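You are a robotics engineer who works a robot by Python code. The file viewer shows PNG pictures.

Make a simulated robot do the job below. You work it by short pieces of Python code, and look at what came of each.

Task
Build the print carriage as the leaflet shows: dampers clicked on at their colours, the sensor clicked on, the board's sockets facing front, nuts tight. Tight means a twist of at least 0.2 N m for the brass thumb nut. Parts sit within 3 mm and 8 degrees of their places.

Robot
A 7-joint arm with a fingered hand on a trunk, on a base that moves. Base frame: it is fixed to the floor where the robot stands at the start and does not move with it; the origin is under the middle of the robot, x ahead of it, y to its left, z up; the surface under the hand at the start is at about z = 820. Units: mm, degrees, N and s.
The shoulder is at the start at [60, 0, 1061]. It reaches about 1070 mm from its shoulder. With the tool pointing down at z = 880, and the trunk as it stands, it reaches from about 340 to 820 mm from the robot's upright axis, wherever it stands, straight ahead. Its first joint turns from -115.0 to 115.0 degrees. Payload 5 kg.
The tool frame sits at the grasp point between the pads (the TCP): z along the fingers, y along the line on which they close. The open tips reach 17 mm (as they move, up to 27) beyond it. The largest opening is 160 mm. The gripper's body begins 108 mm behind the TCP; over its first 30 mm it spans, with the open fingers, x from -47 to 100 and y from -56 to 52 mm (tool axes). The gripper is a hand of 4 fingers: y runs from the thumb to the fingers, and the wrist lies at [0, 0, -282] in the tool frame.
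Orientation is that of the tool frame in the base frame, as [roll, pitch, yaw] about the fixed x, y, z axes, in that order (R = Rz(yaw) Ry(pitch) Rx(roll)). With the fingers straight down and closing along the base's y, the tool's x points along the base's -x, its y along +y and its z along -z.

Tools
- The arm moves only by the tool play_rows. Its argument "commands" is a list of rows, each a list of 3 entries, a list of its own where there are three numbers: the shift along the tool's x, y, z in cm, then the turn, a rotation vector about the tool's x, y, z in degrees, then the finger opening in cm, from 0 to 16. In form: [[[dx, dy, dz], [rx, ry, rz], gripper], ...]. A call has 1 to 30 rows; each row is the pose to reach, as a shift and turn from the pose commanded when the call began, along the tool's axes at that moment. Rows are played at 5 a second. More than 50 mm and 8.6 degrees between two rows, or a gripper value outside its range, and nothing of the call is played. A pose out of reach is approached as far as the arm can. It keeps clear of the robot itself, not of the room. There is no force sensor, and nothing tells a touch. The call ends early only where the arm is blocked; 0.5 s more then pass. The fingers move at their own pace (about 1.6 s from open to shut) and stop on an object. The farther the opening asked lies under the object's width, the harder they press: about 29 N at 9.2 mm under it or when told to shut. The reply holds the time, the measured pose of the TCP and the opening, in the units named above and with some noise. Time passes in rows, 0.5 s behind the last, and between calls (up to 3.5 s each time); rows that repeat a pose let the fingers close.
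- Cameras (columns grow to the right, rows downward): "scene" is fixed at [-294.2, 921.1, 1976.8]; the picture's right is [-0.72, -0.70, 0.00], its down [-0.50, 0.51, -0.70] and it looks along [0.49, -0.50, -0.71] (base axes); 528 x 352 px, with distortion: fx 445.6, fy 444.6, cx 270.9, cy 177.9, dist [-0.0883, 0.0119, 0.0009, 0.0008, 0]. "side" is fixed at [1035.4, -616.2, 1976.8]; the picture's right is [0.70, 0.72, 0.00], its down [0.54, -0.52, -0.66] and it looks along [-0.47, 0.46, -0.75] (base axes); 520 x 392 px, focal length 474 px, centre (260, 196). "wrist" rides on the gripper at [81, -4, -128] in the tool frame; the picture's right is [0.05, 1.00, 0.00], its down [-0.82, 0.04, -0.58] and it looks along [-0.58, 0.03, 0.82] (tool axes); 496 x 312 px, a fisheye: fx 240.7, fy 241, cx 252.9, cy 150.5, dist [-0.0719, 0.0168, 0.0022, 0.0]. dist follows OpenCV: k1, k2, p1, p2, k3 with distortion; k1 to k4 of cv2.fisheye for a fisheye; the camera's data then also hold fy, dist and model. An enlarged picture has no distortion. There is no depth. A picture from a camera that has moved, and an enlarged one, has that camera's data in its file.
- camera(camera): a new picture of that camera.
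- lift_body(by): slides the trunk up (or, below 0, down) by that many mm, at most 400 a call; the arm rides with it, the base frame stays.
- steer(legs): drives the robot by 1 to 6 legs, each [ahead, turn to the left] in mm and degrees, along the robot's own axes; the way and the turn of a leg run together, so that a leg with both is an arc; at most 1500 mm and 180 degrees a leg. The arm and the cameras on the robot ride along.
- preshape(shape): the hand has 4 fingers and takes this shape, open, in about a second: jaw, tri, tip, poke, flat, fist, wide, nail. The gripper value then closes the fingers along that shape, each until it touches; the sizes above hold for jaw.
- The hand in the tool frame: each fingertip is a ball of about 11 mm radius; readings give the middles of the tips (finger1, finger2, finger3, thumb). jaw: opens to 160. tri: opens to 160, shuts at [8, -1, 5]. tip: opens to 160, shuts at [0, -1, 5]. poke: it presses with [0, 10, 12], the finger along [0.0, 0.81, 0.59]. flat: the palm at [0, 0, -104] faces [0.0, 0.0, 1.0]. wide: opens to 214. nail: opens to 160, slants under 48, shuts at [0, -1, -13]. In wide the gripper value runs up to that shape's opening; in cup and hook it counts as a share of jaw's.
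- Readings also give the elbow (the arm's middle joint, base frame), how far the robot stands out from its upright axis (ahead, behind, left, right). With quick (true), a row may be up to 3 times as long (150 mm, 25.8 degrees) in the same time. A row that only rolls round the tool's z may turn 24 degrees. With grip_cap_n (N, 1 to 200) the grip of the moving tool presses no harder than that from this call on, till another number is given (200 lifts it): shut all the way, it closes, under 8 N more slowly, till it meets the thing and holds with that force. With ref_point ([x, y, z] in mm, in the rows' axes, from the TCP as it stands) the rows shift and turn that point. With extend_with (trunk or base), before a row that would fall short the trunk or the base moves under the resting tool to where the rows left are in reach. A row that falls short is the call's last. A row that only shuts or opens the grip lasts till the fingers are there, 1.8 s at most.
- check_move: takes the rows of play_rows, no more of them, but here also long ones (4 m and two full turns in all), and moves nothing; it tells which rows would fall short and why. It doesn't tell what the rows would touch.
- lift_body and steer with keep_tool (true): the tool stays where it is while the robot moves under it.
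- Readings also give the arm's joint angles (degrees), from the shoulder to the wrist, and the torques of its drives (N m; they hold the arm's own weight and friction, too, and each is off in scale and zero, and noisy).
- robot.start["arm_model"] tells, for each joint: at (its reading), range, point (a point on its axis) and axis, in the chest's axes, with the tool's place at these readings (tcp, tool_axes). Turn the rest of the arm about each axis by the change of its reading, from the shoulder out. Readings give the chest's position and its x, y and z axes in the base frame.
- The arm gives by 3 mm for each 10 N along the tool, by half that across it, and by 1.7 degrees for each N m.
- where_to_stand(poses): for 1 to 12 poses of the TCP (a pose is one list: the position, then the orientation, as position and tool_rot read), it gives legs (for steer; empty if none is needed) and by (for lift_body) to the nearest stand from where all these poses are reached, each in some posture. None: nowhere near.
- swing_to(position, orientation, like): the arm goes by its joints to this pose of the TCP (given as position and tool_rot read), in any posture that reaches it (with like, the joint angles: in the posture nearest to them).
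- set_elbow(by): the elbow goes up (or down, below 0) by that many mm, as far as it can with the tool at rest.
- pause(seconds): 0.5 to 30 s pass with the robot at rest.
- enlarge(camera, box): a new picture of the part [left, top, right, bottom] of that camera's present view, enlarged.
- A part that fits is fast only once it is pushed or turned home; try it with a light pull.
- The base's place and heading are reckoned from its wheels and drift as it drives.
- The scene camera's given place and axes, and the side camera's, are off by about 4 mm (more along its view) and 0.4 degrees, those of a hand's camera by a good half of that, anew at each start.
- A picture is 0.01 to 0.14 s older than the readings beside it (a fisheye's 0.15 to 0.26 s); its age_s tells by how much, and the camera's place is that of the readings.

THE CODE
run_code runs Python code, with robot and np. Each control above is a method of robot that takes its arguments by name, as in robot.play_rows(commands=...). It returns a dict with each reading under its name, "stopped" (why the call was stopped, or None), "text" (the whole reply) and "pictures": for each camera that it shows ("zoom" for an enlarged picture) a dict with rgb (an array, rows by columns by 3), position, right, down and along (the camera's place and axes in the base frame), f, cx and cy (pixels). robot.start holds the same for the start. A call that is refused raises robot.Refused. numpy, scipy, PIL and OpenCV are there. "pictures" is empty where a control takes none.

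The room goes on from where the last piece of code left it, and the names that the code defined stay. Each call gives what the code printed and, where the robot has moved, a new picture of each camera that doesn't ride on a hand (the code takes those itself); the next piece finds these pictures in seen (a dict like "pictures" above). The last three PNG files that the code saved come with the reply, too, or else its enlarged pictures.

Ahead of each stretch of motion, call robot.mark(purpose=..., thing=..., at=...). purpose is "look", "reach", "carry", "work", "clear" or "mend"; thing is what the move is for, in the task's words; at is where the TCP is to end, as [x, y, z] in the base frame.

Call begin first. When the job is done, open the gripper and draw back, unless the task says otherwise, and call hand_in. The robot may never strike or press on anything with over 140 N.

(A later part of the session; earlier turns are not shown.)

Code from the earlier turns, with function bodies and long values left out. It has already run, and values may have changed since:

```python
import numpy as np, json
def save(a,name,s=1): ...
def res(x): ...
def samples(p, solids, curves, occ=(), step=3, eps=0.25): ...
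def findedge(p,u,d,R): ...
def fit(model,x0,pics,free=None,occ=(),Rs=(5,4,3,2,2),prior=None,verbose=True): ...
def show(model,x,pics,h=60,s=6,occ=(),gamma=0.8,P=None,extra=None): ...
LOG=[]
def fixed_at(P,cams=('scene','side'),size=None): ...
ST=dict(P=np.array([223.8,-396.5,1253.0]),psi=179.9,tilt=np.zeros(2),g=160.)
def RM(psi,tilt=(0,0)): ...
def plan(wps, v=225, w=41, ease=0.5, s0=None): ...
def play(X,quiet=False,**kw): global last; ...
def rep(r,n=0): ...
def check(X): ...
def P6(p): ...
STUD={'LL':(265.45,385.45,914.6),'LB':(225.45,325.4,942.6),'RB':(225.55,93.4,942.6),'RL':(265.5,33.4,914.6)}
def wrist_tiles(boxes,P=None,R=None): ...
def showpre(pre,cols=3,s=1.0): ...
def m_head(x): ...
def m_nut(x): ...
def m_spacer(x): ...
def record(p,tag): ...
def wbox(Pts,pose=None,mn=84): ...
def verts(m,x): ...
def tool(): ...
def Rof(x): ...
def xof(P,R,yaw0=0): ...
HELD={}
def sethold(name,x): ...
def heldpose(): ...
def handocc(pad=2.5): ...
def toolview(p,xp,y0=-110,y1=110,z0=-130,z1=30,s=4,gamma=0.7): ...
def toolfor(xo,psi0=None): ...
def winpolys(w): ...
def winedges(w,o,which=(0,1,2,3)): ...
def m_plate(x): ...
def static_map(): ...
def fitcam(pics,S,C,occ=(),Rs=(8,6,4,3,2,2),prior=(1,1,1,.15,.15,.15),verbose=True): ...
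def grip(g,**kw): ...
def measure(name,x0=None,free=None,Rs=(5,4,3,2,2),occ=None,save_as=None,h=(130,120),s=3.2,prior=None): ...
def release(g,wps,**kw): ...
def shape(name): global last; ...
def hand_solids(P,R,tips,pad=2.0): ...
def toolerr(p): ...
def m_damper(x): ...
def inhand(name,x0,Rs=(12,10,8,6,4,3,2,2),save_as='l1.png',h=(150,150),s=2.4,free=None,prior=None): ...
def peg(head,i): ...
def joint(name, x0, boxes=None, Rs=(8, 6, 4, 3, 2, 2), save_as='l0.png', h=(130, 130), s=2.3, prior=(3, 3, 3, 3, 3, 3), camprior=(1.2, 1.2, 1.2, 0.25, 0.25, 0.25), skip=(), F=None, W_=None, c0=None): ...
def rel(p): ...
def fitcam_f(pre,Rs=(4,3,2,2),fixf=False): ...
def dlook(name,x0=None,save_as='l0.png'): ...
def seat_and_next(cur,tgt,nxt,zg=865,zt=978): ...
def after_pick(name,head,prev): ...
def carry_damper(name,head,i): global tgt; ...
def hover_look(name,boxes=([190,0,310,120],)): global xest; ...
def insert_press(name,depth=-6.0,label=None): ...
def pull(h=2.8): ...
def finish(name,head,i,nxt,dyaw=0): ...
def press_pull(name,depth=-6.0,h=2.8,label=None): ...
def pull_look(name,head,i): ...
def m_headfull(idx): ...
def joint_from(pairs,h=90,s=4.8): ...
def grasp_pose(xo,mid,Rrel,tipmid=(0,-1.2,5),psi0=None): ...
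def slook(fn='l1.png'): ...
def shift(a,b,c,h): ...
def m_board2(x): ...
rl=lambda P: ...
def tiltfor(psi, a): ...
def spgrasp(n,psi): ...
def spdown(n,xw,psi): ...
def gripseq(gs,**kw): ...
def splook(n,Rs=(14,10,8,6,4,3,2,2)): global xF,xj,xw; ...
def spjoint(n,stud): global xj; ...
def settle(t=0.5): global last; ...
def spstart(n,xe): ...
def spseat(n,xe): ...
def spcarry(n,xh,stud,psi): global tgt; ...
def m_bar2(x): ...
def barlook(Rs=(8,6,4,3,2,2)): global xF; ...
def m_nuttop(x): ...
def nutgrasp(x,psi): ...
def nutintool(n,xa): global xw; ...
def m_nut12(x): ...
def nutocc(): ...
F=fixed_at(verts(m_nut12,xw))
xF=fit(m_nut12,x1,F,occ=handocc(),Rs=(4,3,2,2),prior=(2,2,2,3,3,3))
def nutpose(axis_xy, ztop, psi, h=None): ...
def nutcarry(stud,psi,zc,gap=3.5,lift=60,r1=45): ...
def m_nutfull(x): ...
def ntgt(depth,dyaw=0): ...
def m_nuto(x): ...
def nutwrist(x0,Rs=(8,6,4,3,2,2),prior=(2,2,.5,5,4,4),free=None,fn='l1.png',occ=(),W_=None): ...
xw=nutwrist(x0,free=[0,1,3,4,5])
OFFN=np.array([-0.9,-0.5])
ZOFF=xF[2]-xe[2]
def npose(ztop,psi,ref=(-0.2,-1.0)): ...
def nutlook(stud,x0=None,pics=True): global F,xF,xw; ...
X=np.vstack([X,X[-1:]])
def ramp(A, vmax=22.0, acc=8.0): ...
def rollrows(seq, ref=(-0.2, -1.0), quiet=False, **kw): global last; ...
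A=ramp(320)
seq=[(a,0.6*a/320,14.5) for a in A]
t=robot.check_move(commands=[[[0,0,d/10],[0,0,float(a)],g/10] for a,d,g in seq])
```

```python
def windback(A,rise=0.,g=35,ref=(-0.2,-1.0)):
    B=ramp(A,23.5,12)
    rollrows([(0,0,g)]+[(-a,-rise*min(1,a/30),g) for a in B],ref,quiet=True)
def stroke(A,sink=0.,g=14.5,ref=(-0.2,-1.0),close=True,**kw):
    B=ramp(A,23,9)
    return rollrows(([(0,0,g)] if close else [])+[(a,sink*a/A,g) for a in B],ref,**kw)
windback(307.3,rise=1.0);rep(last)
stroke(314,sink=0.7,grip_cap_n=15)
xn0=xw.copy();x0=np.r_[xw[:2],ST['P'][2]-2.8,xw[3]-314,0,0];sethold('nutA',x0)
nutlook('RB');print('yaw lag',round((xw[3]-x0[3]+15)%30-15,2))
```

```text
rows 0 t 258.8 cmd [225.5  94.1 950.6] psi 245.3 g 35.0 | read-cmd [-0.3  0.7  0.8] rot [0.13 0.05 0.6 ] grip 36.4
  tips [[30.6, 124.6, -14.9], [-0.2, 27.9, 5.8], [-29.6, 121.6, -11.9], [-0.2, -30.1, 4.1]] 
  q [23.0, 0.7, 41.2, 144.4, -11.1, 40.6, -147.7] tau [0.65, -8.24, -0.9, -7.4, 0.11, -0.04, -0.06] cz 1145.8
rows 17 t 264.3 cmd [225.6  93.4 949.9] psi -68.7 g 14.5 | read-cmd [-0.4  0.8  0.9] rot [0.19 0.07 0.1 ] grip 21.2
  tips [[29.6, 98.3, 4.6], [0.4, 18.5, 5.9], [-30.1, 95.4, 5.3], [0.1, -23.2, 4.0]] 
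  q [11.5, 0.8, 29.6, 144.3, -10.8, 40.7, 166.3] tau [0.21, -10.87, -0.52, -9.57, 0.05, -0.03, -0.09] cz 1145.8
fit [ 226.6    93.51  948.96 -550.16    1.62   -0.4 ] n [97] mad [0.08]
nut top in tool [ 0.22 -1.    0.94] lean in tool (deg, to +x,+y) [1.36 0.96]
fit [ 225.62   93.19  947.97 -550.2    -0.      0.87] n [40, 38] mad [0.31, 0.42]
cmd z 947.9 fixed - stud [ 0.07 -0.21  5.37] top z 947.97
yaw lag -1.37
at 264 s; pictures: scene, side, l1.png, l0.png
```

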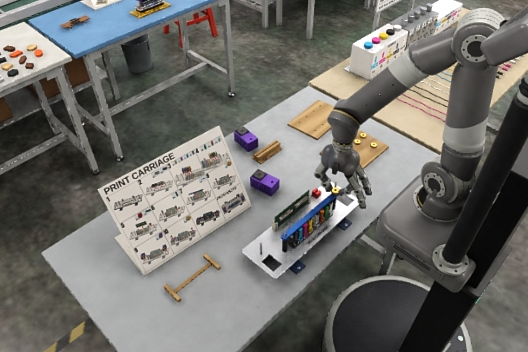

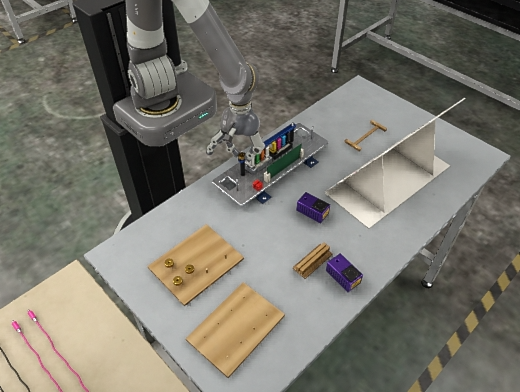

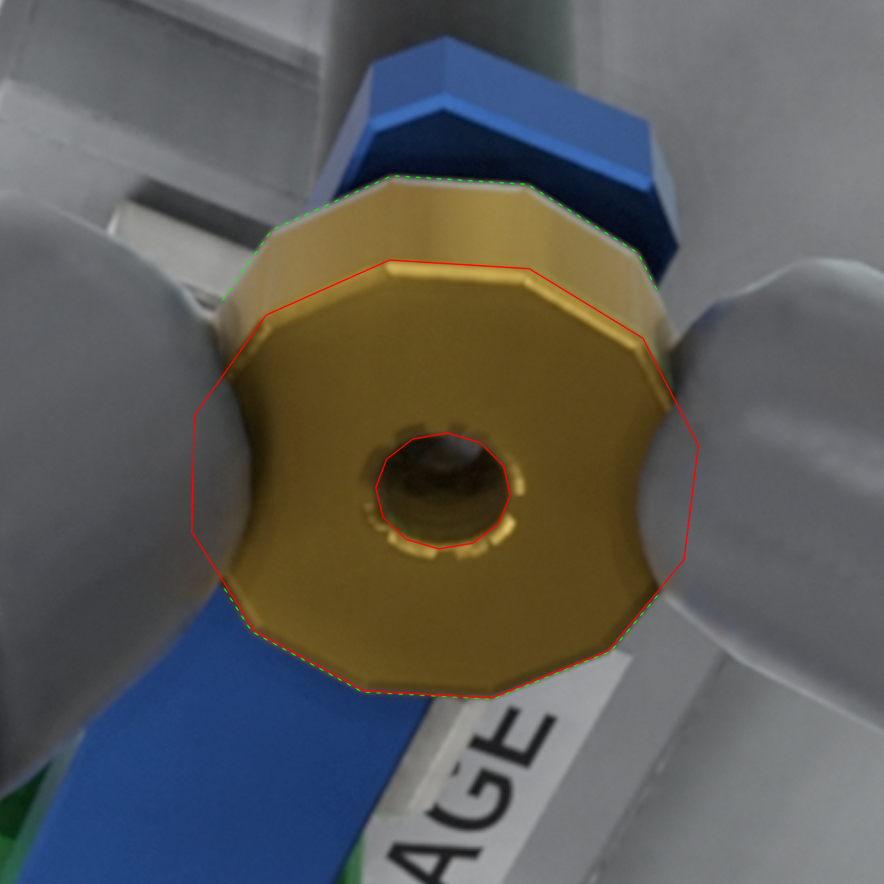

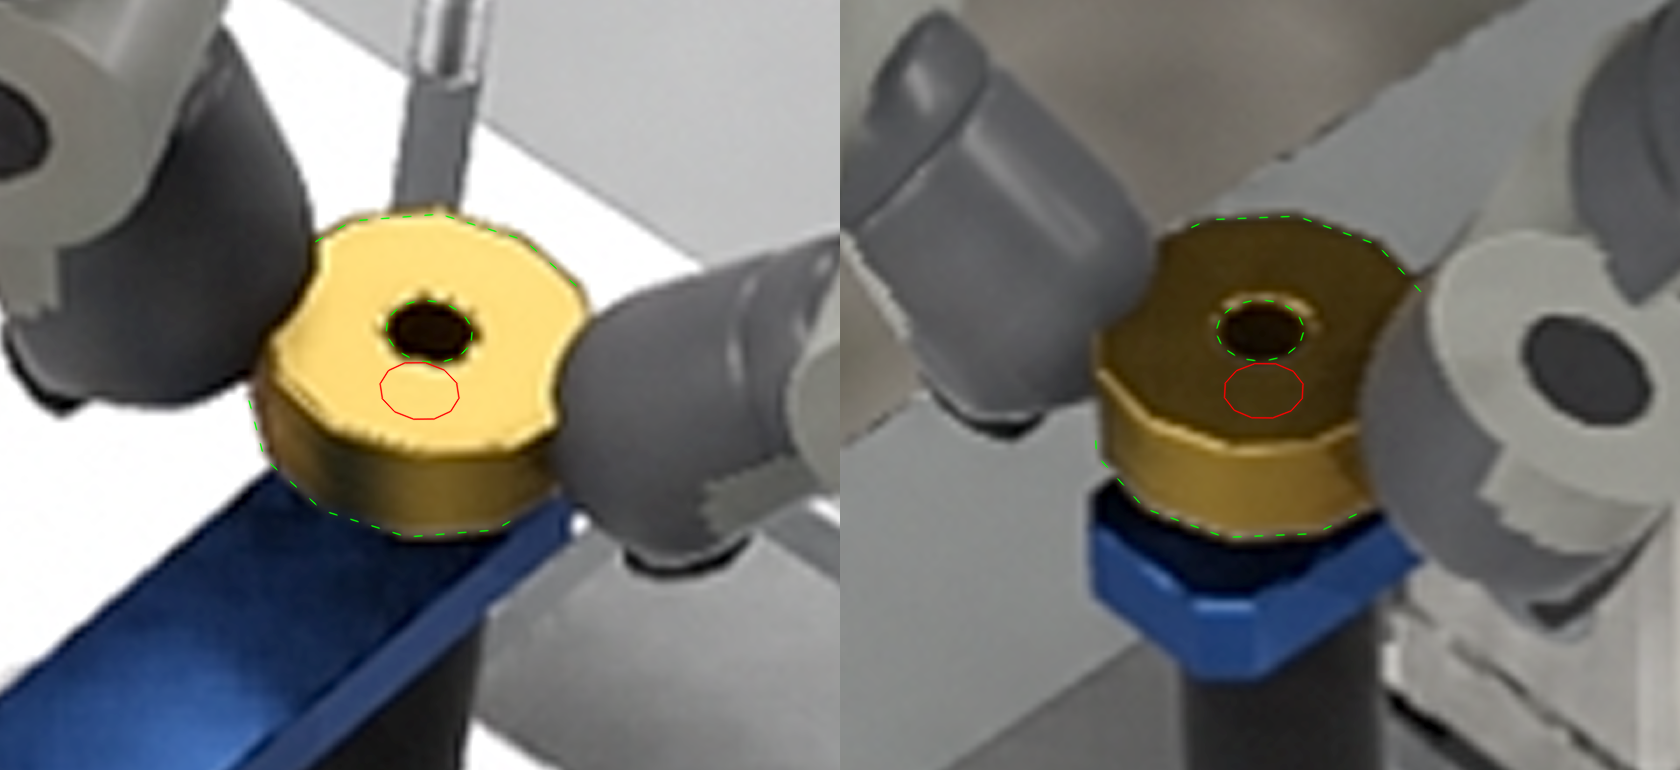

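```python
def nextstroke(stud,back,fwd,rise,sink,cap=15,pics=True,**kw):
    y0=xw[3]
    windback(back,rise=rise,**kw)
    stroke(fwd,sink=sink,grip_cap_n=cap,**kw)
    x0=np.r_[xw[:2],xF[2]-fwd/360-ZOFF,y0-fwd,0,0];sethold(HELD['name'],x0)
    nutlook(stud,pics=pics);print('yaw lag',round((xw[3]-x0[3]+15)%30-15,2))
nextstroke('RB',328.5,328.5,0.4,0.5)
```

```text
rows 18 t 274.5 cmd [225.6  93.4 949.8] psi -68.7 g 14.5 | read-cmd [-1.5  0.  -0.4] rot [ 0.06  0.13 -0.2 ] grip 20.7
  tips [[30.4, 94.6, 5.4], [0.0, 18.6, 5.9], [-30.0, 95.1, 4.8], [0.8, -22.9, 2.9]] 
  q [2.0, 0.8, 20.2, 144.4, -10.9, 40.6, 166.8] tau [0.22, -9.6, -0.91, -8.51, -0.17, -0.07, -0.12] cz 1145.9
fit [ 227.2    93.36  947.94 -875.26    1.43    0.35] n [96] mad [0.06]
nut top in tool [ 0.58 -1.5   1.85] lean in tool (deg, to +x,+y) [1.46 0.19]
fit [ 225.6    93.18  947.01 -875.22    0.02    0.62] n [41, 37] mad [0.26, 0.39]
cmd z 947.06 fixed - stud [ 0.05 -0.22  4.41] top z 947.01
yaw lag 3.4
at 274 s; pictures: scene, side, l1.png, l0.png
```

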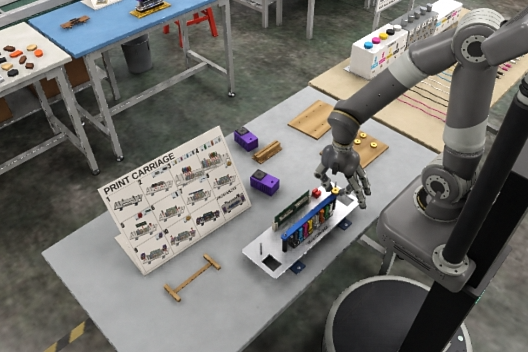

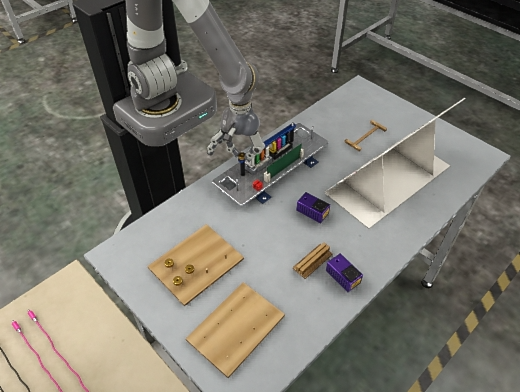

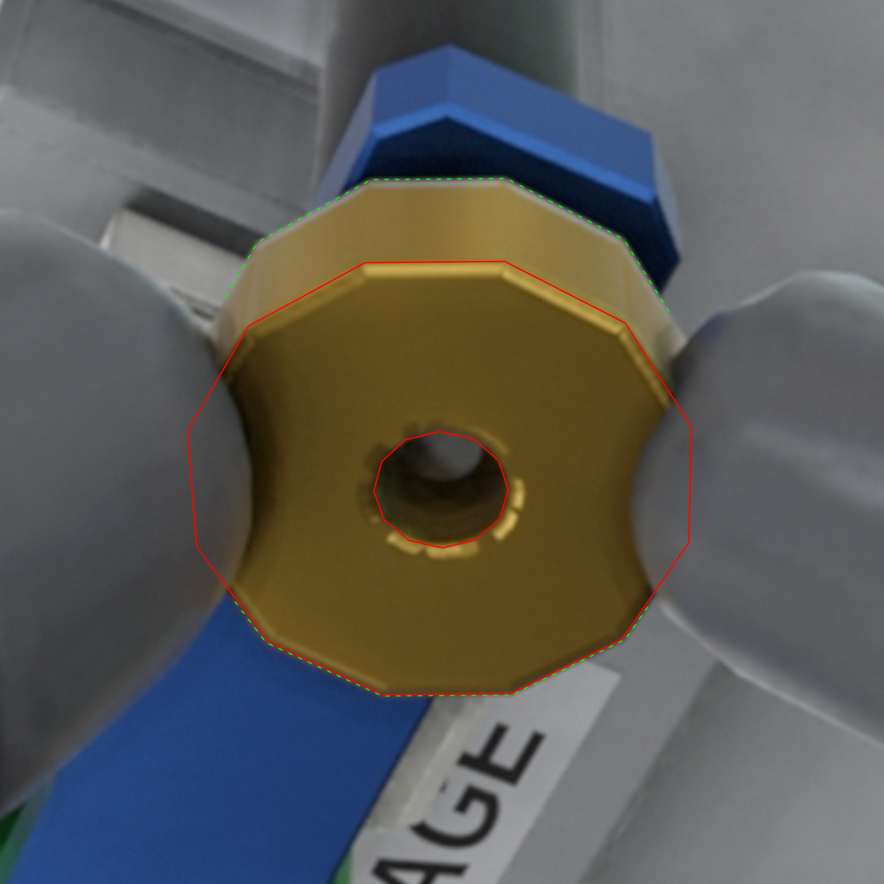

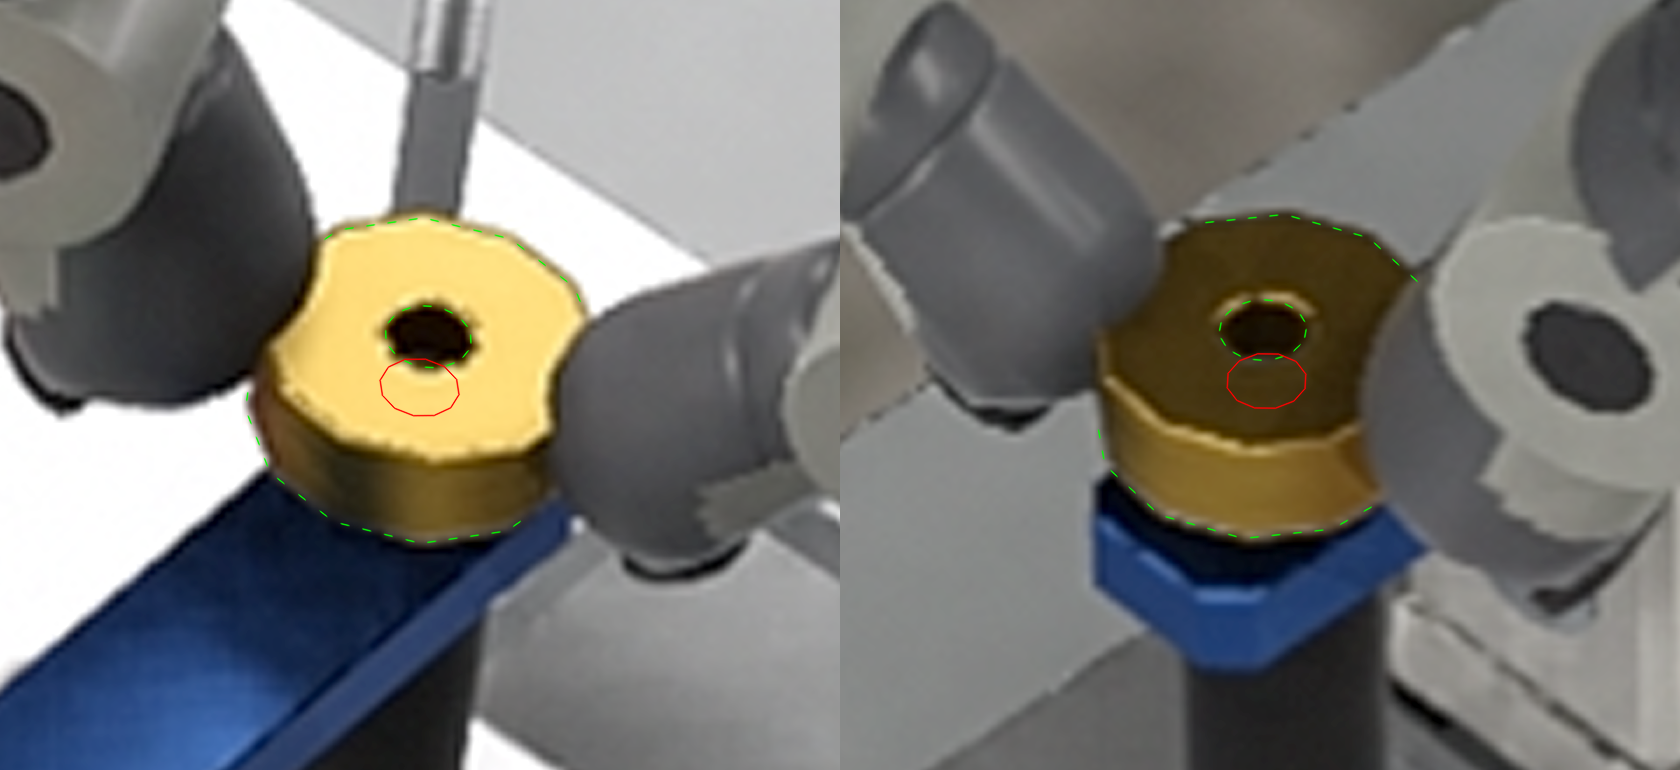

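```python
T0=-0.105
def tq(): return last['joint torques'][6]-T0
def feel(total,first,step=30,thr=0.15,g=14.5,ref=(-0.2,-1.0),cap=15,close=True):
    done=0
    if first:
        stroke(first,sink=first/720,g=g,ref=ref,grip_cap_n=cap,quiet=True,close=close);done=first
        print(done,'tq',round(tq(),2),last['fingertips'][1],last['fingertips'][3],'dz',round(last['position'][2]-ST['P'][2],1))
    while abs(tq())<thr and done<total-1:
        a=min(step,total-done);rollrows([(a/2,0,g),(a,0,g)],ref,quiet=True);done+=a
        print(done,'tq',round(tq(),2),last['fingertips'][1],last['fingertips'][3],'dz',round(last['position'][2]-ST['P'][2],1))
    return done
def after(stud,y0,done,pics=True):
    x0=np.r_[xw[:2],xF[2]-done/360-ZOFF,y0-done,0,0];sethold(HELD['name'],x0)
    nutlook(stud,pics=pics);print('yaw lag',round((xw[3]-x0[3]+15)%30-15,2))
y0=xw[3];windback(331,rise=0.6)
d=feel(331,151);rep(last);after('RB',y0,d)
```

```text
151 tq 0.02 [-0.3, 18.8, 5.1] [0.6, -22.6, 3.0] dz 0.3
181 tq -0.04 [-0.3, 18.8, 5.1] [0.6, -22.6, 3.0] dz 0.3
211 tq -0.01 [-0.3, 18.8, 5.1] [0.6, -22.6, 3.0] dz 0.5
241 tq -0.04 [-0.3, 18.8, 5.1] [0.6, -22.6, 3.0] dz 0.4
271 tq -0.03 [-0.3, 18.8, 5.1] [0.6, -22.6, 3.0] dz 1.1
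301 tq 0.02 [-0.3, 18.8, 5.1] [0.6, -22.6, 3.0] dz 1.2
331 tq -0.06 [-0.3, 18.8, 5.1] [0.6, -22.6, 3.0] dz 1.1
rows 0 t 286.9 cmd [225.6  93.4 950.2] psi -68.7 g 14.5 | read-cmd [-0.1 -0.3  1.1] rot [ 0.17 -0.15 -0.  ] grip 23.9
  tips [[30.0, 96.9, 4.0], [-0.3, 18.8, 5.1], [-29.8, 105.8, 0.1], [0.6, -22.6, 3.0]] 
  q [-3.1, 0.5, 14.9, 144.5, -10.2, 40.5, 165.9] tau [0.2, -9.74, -1.08, -7.87, -0.09, -0.14, -0.16] cz 1145.8
fit [  227.28    92.88   947.91 -1195.67     2.06    -1.17] n [97] mad [0.3]
nut top in tool [ 1.05 -1.4   2.28] lean in tool (deg, to +x,+y) [1.5  1.84]
fit [  225.63    93.22   946.15 -1195.23    -0.25     0.39] n [39, 37] mad [0.33, 0.37]
cmd z 946.09 fixed - stud [ 0.08 -0.18  3.55] top z 946.15
yaw lag 10.59
at 287 s; pictures: scene, side, l1.png, l0.png
```

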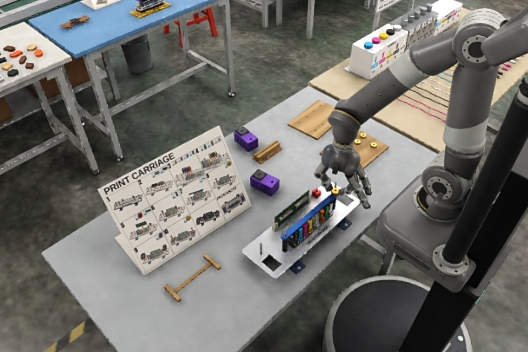

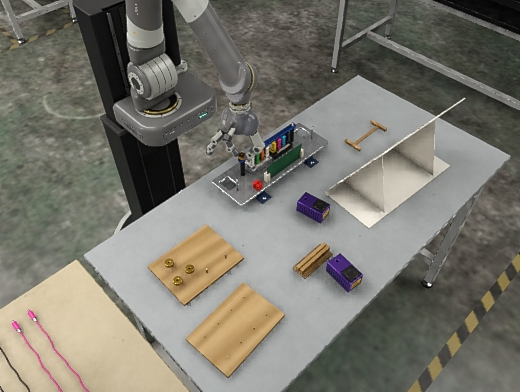

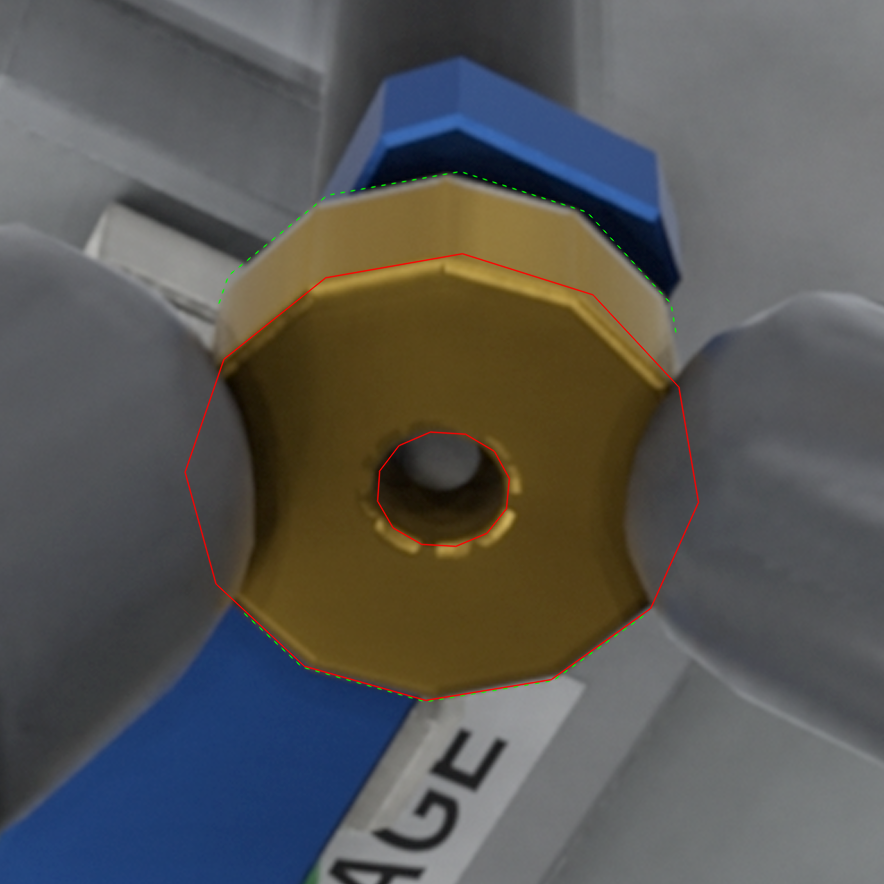

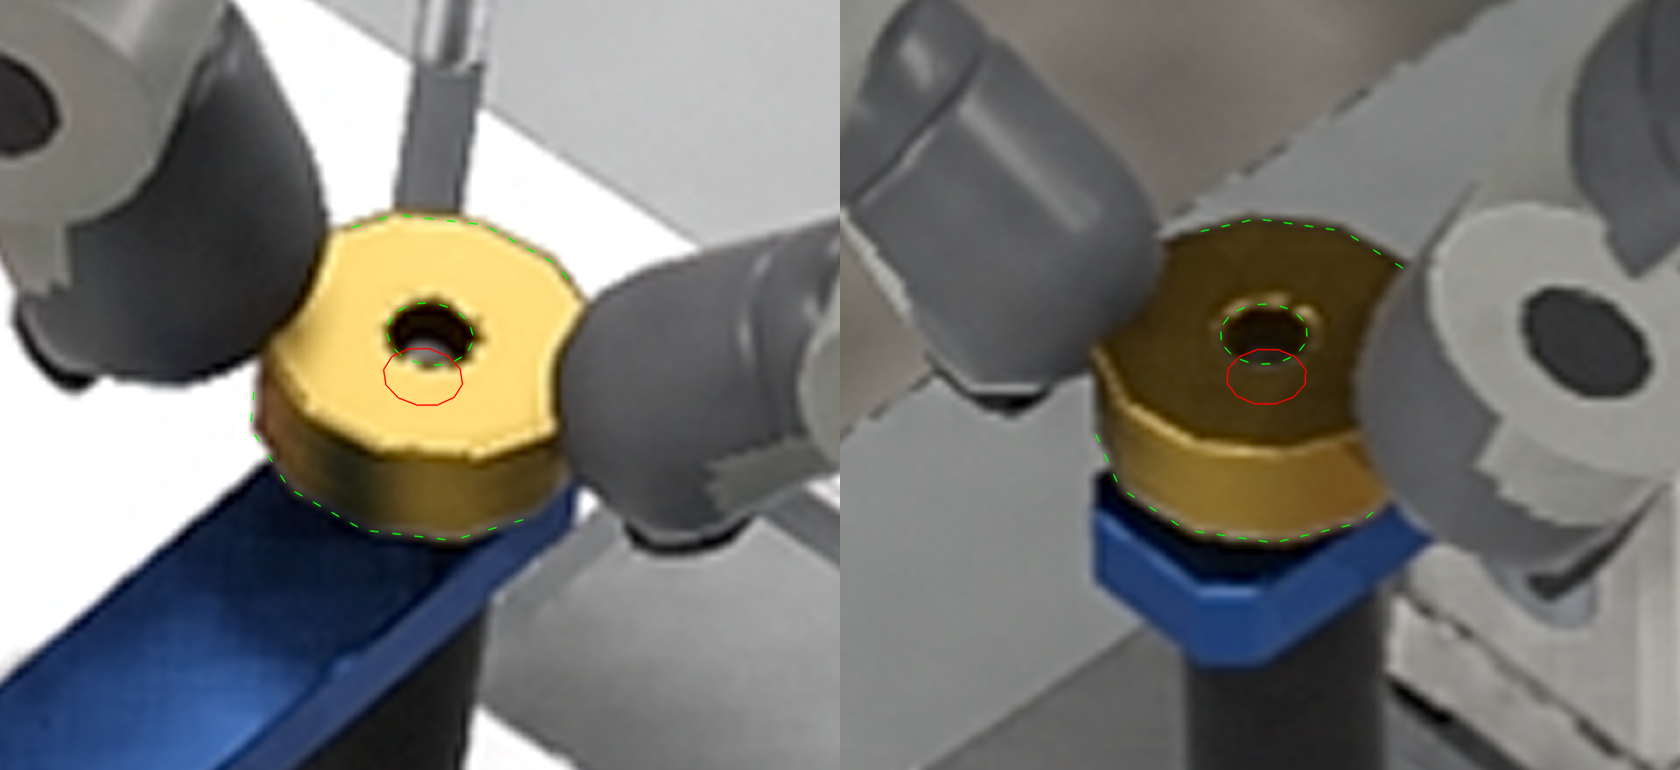

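```python
x0=xw.copy();x0[3]+=3;x0[4:]=0;xw=nutwrist(x0,prior=(2,2,.5,5,1,1))
def flatpsi(yaw,near): return yaw+90+30*np.round((near-yaw-90)/30)
p1=flatpsi(xw[3],140);print(p1)
def windback(A,rise=0.,g=35,ref=(-0.2,-1.0),endsink=0.):
    B=ramp(A,23.5,12)
    rollrows([(0,0,g)]+[(-a,-rise*min(1,a/30)+endsink*np.clip(1-(A-a)/20,0,1),g) for a in B],ref,quiet=True)
y0=xw[3];windback(p1-ST['psi'],rise=0.,endsink=0.0);rep(last)
rollrows([(0,1.5,35)],quiet=True)
d=feel(120,30,cap=20);rep(last);after('RB',y0,d)
```

```text
fit [  227.16    93.64   946.83 -1192.64     0.87    -0.21] n [99] mad [0.05]
nut top in tool [ 0.3  -1.57  3.35] lean in tool (deg, to +x,+y) [0.74 0.51]
127.35912259200745
rows 0 t 290.5 cmd [227.1  94.7 950.2] psi 127.4 g 35.0 | read-cmd [-0.3  0.9  0.8] rot [ 0.04 -0.22  0.04] grip 35.0
  tips [[30.0, 123.5, -14.7], [0.0, 28.0, 6.2], [-29.8, 118.5, -9.1], [-0.4, -29.9, 4.3]] 
  q [-2.1, 0.8, 16.3, 144.2, -10.8, 40.4, -29.2] tau [0.25, -9.72, -0.65, -8.22, -0.03, -0.03, -0.09] cz 1145.8
30 tq -0.01 [0.3, 18.9, 6.1] [-0.2, -23.2, 4.1] dz 1.7
60 tq -0.01 [0.3, 18.9, 6.1] [-0.2, -23.2, 4.1] dz 1.6
90 tq -0.03 [0.3, 18.9, 6.1] [-0.2, -23.2, 4.1] dz 1.3
120 tq 0.42 [0.2, 15.2, 5.6] [-0.7, -20.7, 4.1] dz -1.1
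rows 0 t 296.1 cmd [226.8  92.9 948.6] psi 7.4 g 14.5 | read-cmd [-12.7  -0.   -1.1] rot [0.09 1.63 0.34] grip 18.4
  tips [[30.1, 94.7, 4.7], [0.2, 15.2, 5.6], [-29.7, 94.3, 4.4], [-0.7, -20.7, 4.1]] 
  q [-4.3, 1.0, 13.7, 144.9, -10.2, 41.5, 89.0] tau [1.86, -15.29, -2.15, -22.55, -0.27, -6.31, 0.32] cz 1145.1
fit [  248.66    99.18   993.48 -1308.09    -0.63   -55.11] n [74] mad [0.1]
nut top in tool [ 22.51  -3.39 -44.83] lean in tool (deg, to +x,+y) [-46.54  -6.55]
fit [  226.2     94.41   991.7  -1307.96     0.09    -0.03] n [9, 7] mad [0.46, 0.23]
cmd z 945.82 fixed - stud [ 0.65  1.01 49.1 ] top z 991.7
yaw lag 4.55
at 296 s; pictures: scene, side, l1.png, l0.png
```

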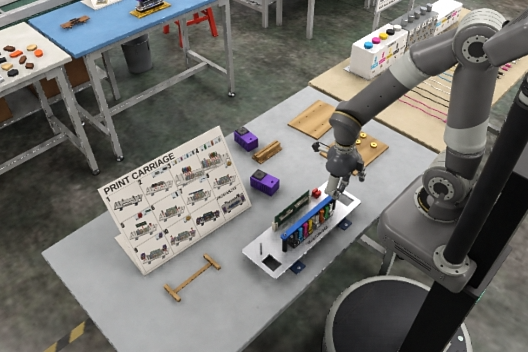

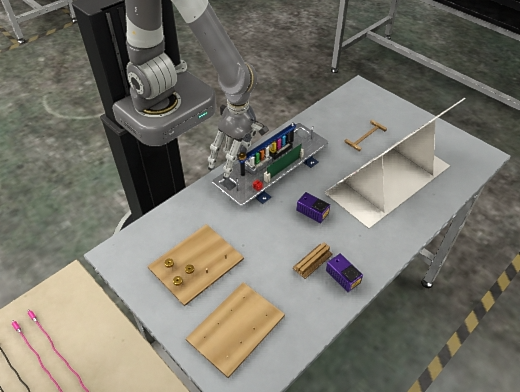

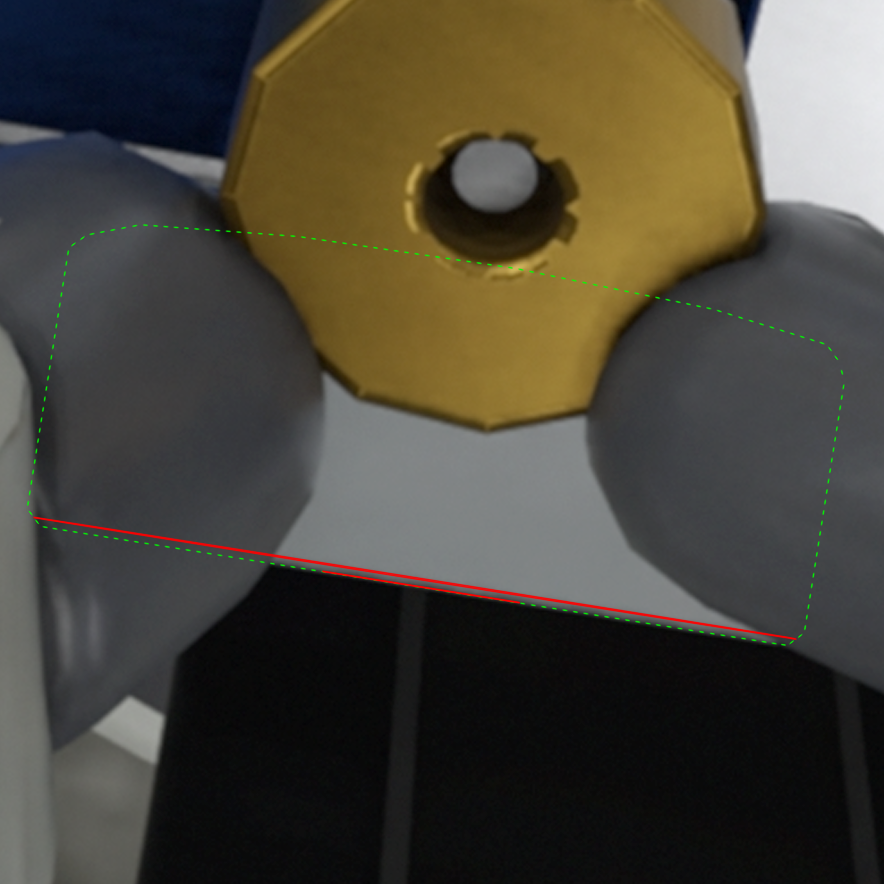

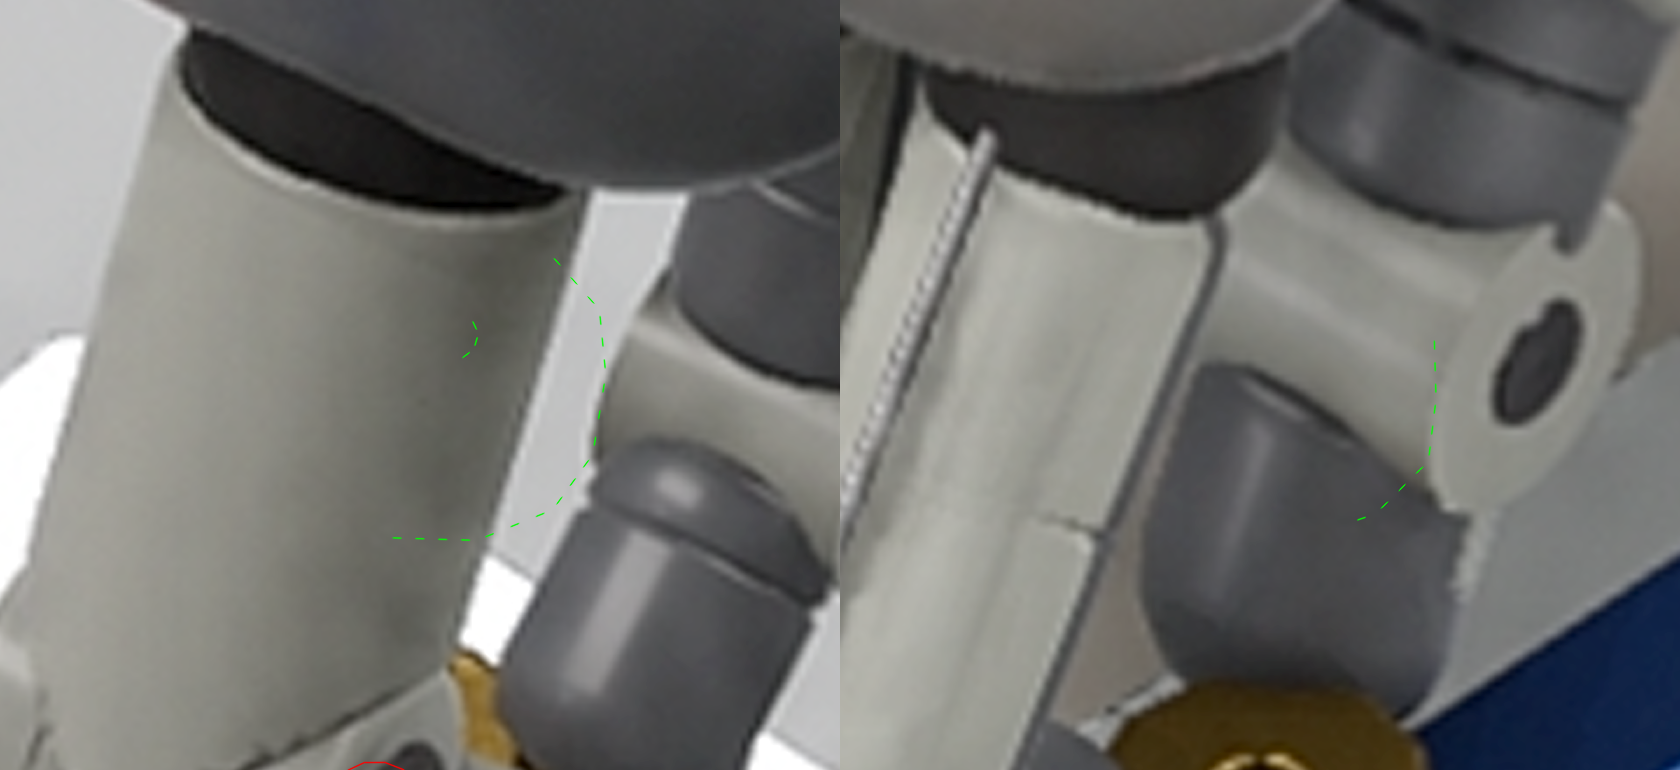

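```python
P0=ST['P'].copy();ps=ST['psi']
robot.mark(purpose='mend',thing='brass thumb nut',at=rl(P0+[0,0,4]))
X=np.array([np.r_[P0+d,ps,0,0,g] for d,g in(([-7,0,0.5],20),([-9,0,2],35),([-8,0,4],35),([-4,0,4.5],35),([0,0,4.5],35),([0,0,4.5],35))])
play(X)
x0=P6([226.5,93.7,945.9-ZOFF,-1192.6-100]);sethold('nutA',x0)
def nutfit(stud,z0,pics=True,yaws=(0,7.5,15,22.5)):
    global xw,xF,F
    s=np.array(STUD[stud]);x0=P6([s[0]-OFFN[0],s[1]-OFFN[1],z0-ZOFF,0]);W_=wrist_tiles([wbox(verts(m_nut12,x0),mn=84)]);o=hand_solids(*tool(),last['fingertips'],pad=2.0)
    x0=fit(m_nuto,x0,W_,occ=o,Rs=(14,10,8,6),free=[0,1],verbose=False)
    c=[]
    for y in yaws:
        x=x0.copy();x[3]=y;x=fit(m_nuto,x,W_,occ=o,Rs=(6,4,3,2),free=[0,1,2,3],prior=(2,2,.5,10,1,1),verbose=False)
        S,C=m_nuto(x);ia,ib,tt,u,d=samples(W_[0],S,C,o,step=4);q,n,w=findedge(W_[0],u,d,6);c.append((np.mean(np.minimum(abs(((u-q)*n).sum(1)),3)),x))
    x=min(c,key=lambda a:a[0])[1];xw=nutwrist(x,Rs=(3,2,2),prior=(2,2,.5,5,.3,.3),W_=W_,fn='l1.png' if pics else None)
    occ=handocc(2.5);F=fixed_at(np.vstack([verts(m_nutfull,xw),s-[0,0,15]]))
    xF=fit(m_nut12,np.r_[s[:2],z0,xw[3],0,0],F,occ=occ,Rs=(4,3,2,2),prior=(1,1,3,1,.7,.7))
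    print('yaw mod 30',round(xw[3]%30,1),'fixed - stud',(xF[:3]-s).round(2),'top z',xF[2].round(2))
    if pics: save(show(m_nutfull,xF,F,(90,75),4.7,occ=occ),'l0.png')
nutfit('RB',945.9)
```

```text
rows 6 t 297.5 cmd [226.8  92.9 953.1] psi 7.4 g 35.0 | read-cmd [-0.8  0.2  1.9] rot [-0.01  0.1  -0.16] grip 36.7
  tips [[30.6, 123.4, -13.9], [-0.3, 28.8, 5.9], [-30.2, 124.1, -13.9], [0.3, -29.9, 4.1]] 
  q [-4.4, 0.2, 13.6, 144.0, -10.7, 41.6, 89.7] tau [0.01, -10.78, -0.39, -7.83, 0.01, -0.15, -0.07] cz 1145.0
fit [226.83  94.37 945.92  22.37   0.12   1.28] n [150] mad [0.09]
nut top in tool [ 0.24 -1.42  7.23] lean in tool (deg, to +x,+y) [1.25 0.29]
fit [225.67  93.34 945.91  22.61   0.31   0.83] n [40, 42] mad [0.51, 0.4]
yaw mod 30 22.4 fixed - stud [ 0.12 -0.06  3.31] top z 945.91
at 298 s; pictures: scene, side, l1.png, l0.png
```

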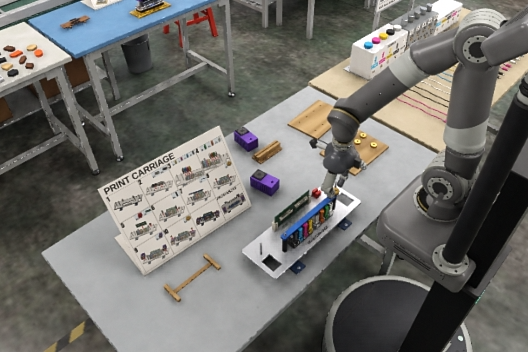

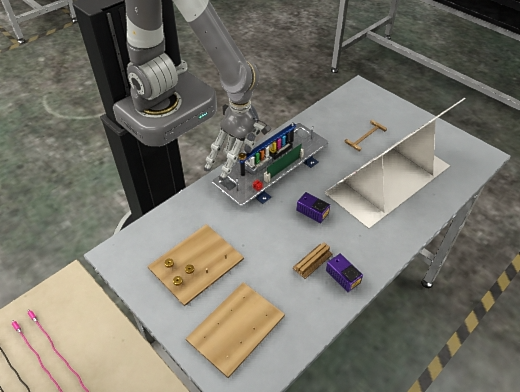

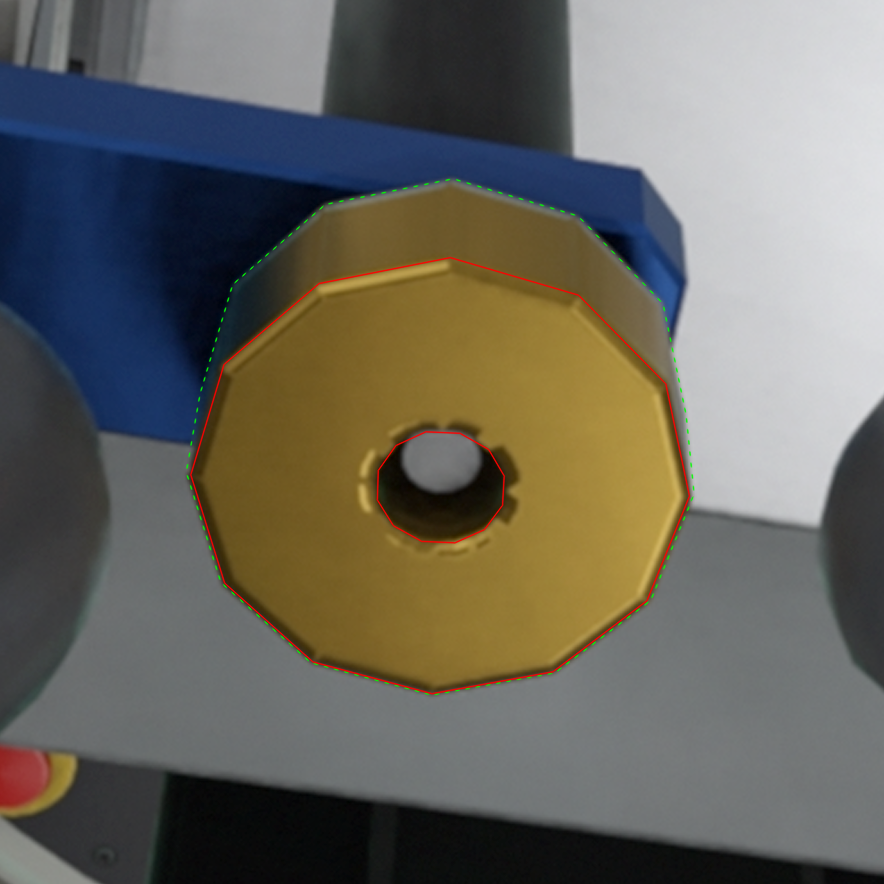

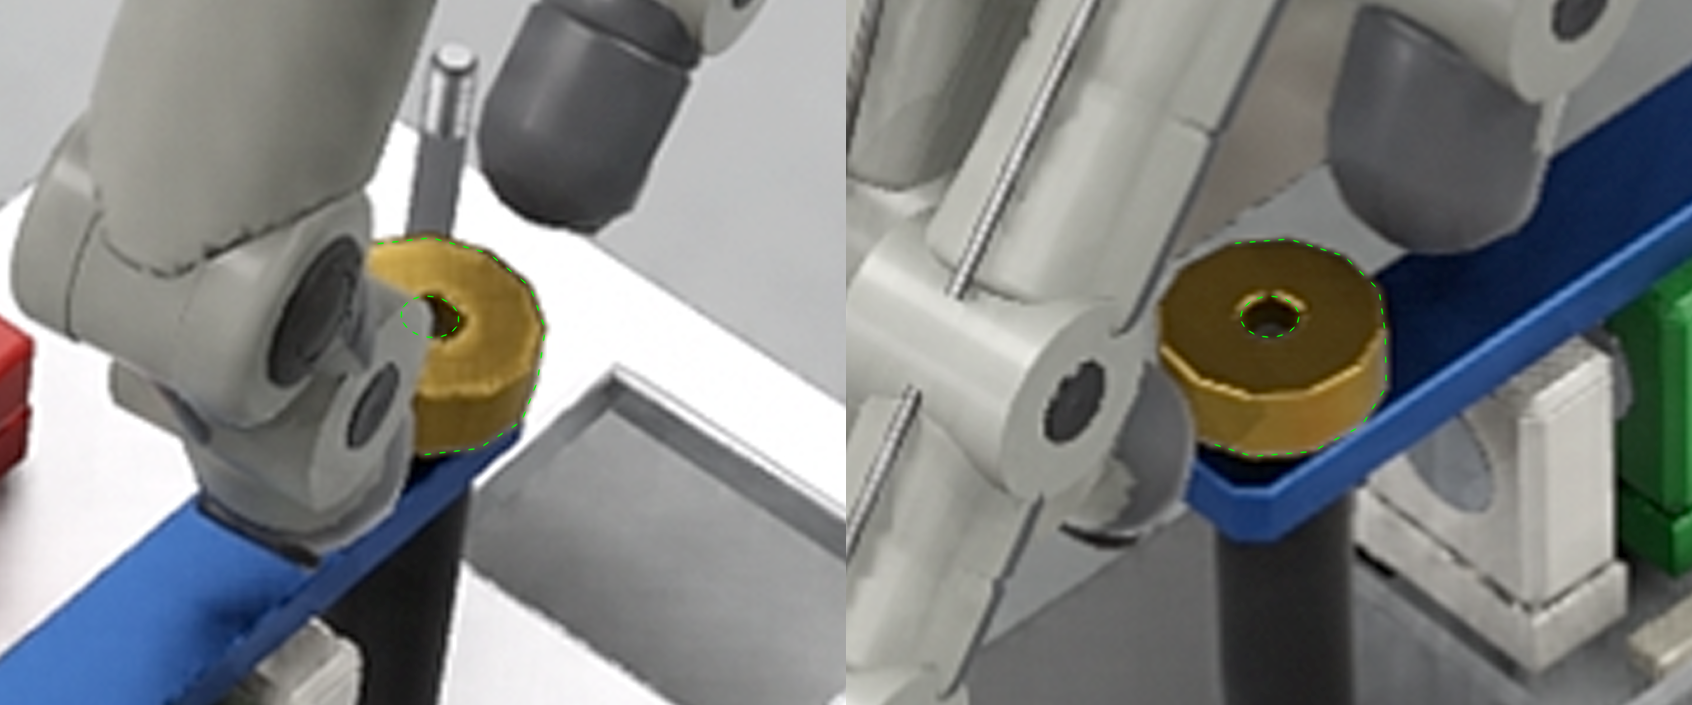

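```python
robot.mark(purpose='work',thing='brass thumb nut',at=rl(ST['P']-[0,0,5]))
def windback(A,rise=0.,g=35,ref=(-0.2,-1.0),endsink=0.,opened=False):
    B=ramp(A,23.5,12)
    seq=([] if opened else [(0,0,g)])+[(-a,-rise*min(1,a/30),g) for a in B]
    if endsink: seq[-1]=(-A,-rise+endsink*.5,g);seq.append((-A,-rise+endsink,g))
    rollrows(seq,ref,quiet=True)
windback(142.4-ST['psi'],endsink=ST['P'][2]-948.4,opened=True);rep(last)
def feel(total,first,step=15,thr=0.15,g=14.5,ref=(-0.2,-1.0),cap=20,close=True):
    done=0
    def pr():
        e=np.array(last['position'])-ST['P']
        print(round(done),'tq',round(tq(),2),'tau5,6',last['joint torques'][4:6],last['fingertips'][1],last['fingertips'][3],'d',e.round(1));return np.hypot(*e[:2])<3.2 and abs(last['joint torques'][5])<1.5
    if first: stroke(first,sink=first/720,g=g,ref=ref,grip_cap_n=cap,quiet=True,close=close);done=first
    ok=pr()
    while ok and abs(tq())<thr and done<total-1:
        a=min(step,total-done);rollrows([(a/2,0,g),(a,0,g)],ref,quiet=True);done+=a;ok=pr()
    return done
d=feel(92,20,step=18);nutfit('RB',945.7)
```

```text
rows 0 t 299.7 cmd [226.9  94.8 948.4] psi 142.4 g 35.0 | read-cmd [-0.3  0.8  0.9] rot [-0.08  0.06  0.1 ] grip 36.8
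  tips [[30.4, 122.1, -13.4], [-0.8, 27.6, 6.4], [-29.8, 122.9, -13.4], [0.3, -29.9, 4.1]] 
  q [-4.6, 1.0, 14.0, 144.3, -11.1, 40.4, -43.8] tau [0.54, -10.86, -1.02, -7.55, 0.13, -0.18, -0.09] cz 1145.0
20 tq 0.03 tau5,6 [-0.08, -0.2] [0.3, 19.6, 5.0] [-0.2, -22.2, 2.8] d [-0.4  0.5  0.4]
38 tq 0.04 tau5,6 [-0.53, -0.42] [0.3, 19.6, 5.0] [-0.2, -22.2, 2.8] d [-1.2  1.2  0.4]
56 tq 0.05 tau5,6 [-0.23, -0.4] [0.3, 19.6, 5.0] [-0.2, -22.2, 2.8] d [-1.2  1.6  0.5]
74 tq 0.07 tau5,6 [-0.04, -0.33] [0.3, 19.6, 5.0] [-0.2, -22.2, 2.8] d [-1.1  1.9  0.7]
92 tq 0.16 tau5,6 [-0.33, -0.65] [0.3, 19.6, 5.0] [-0.2, -22.2, 2.8] d [-0.8  1.8  0.5]
fit [226.78  94.38 946.6   21.36  -0.01   0.12] n [98] mad [0.09]
nut top in tool [ 0.38 -1.06  1.77] lean in tool (deg, to +x,+y) [0.08 0.09]
fit [225.45  93.33 945.69  21.55  -0.1    0.18] n [13] mad [0.18]
yaw mod 30 21.4 fixed - stud [-0.1  -0.07  3.09] top z 945.69
at 304 s; pictures: scene, side, l1.png, l0.png
```

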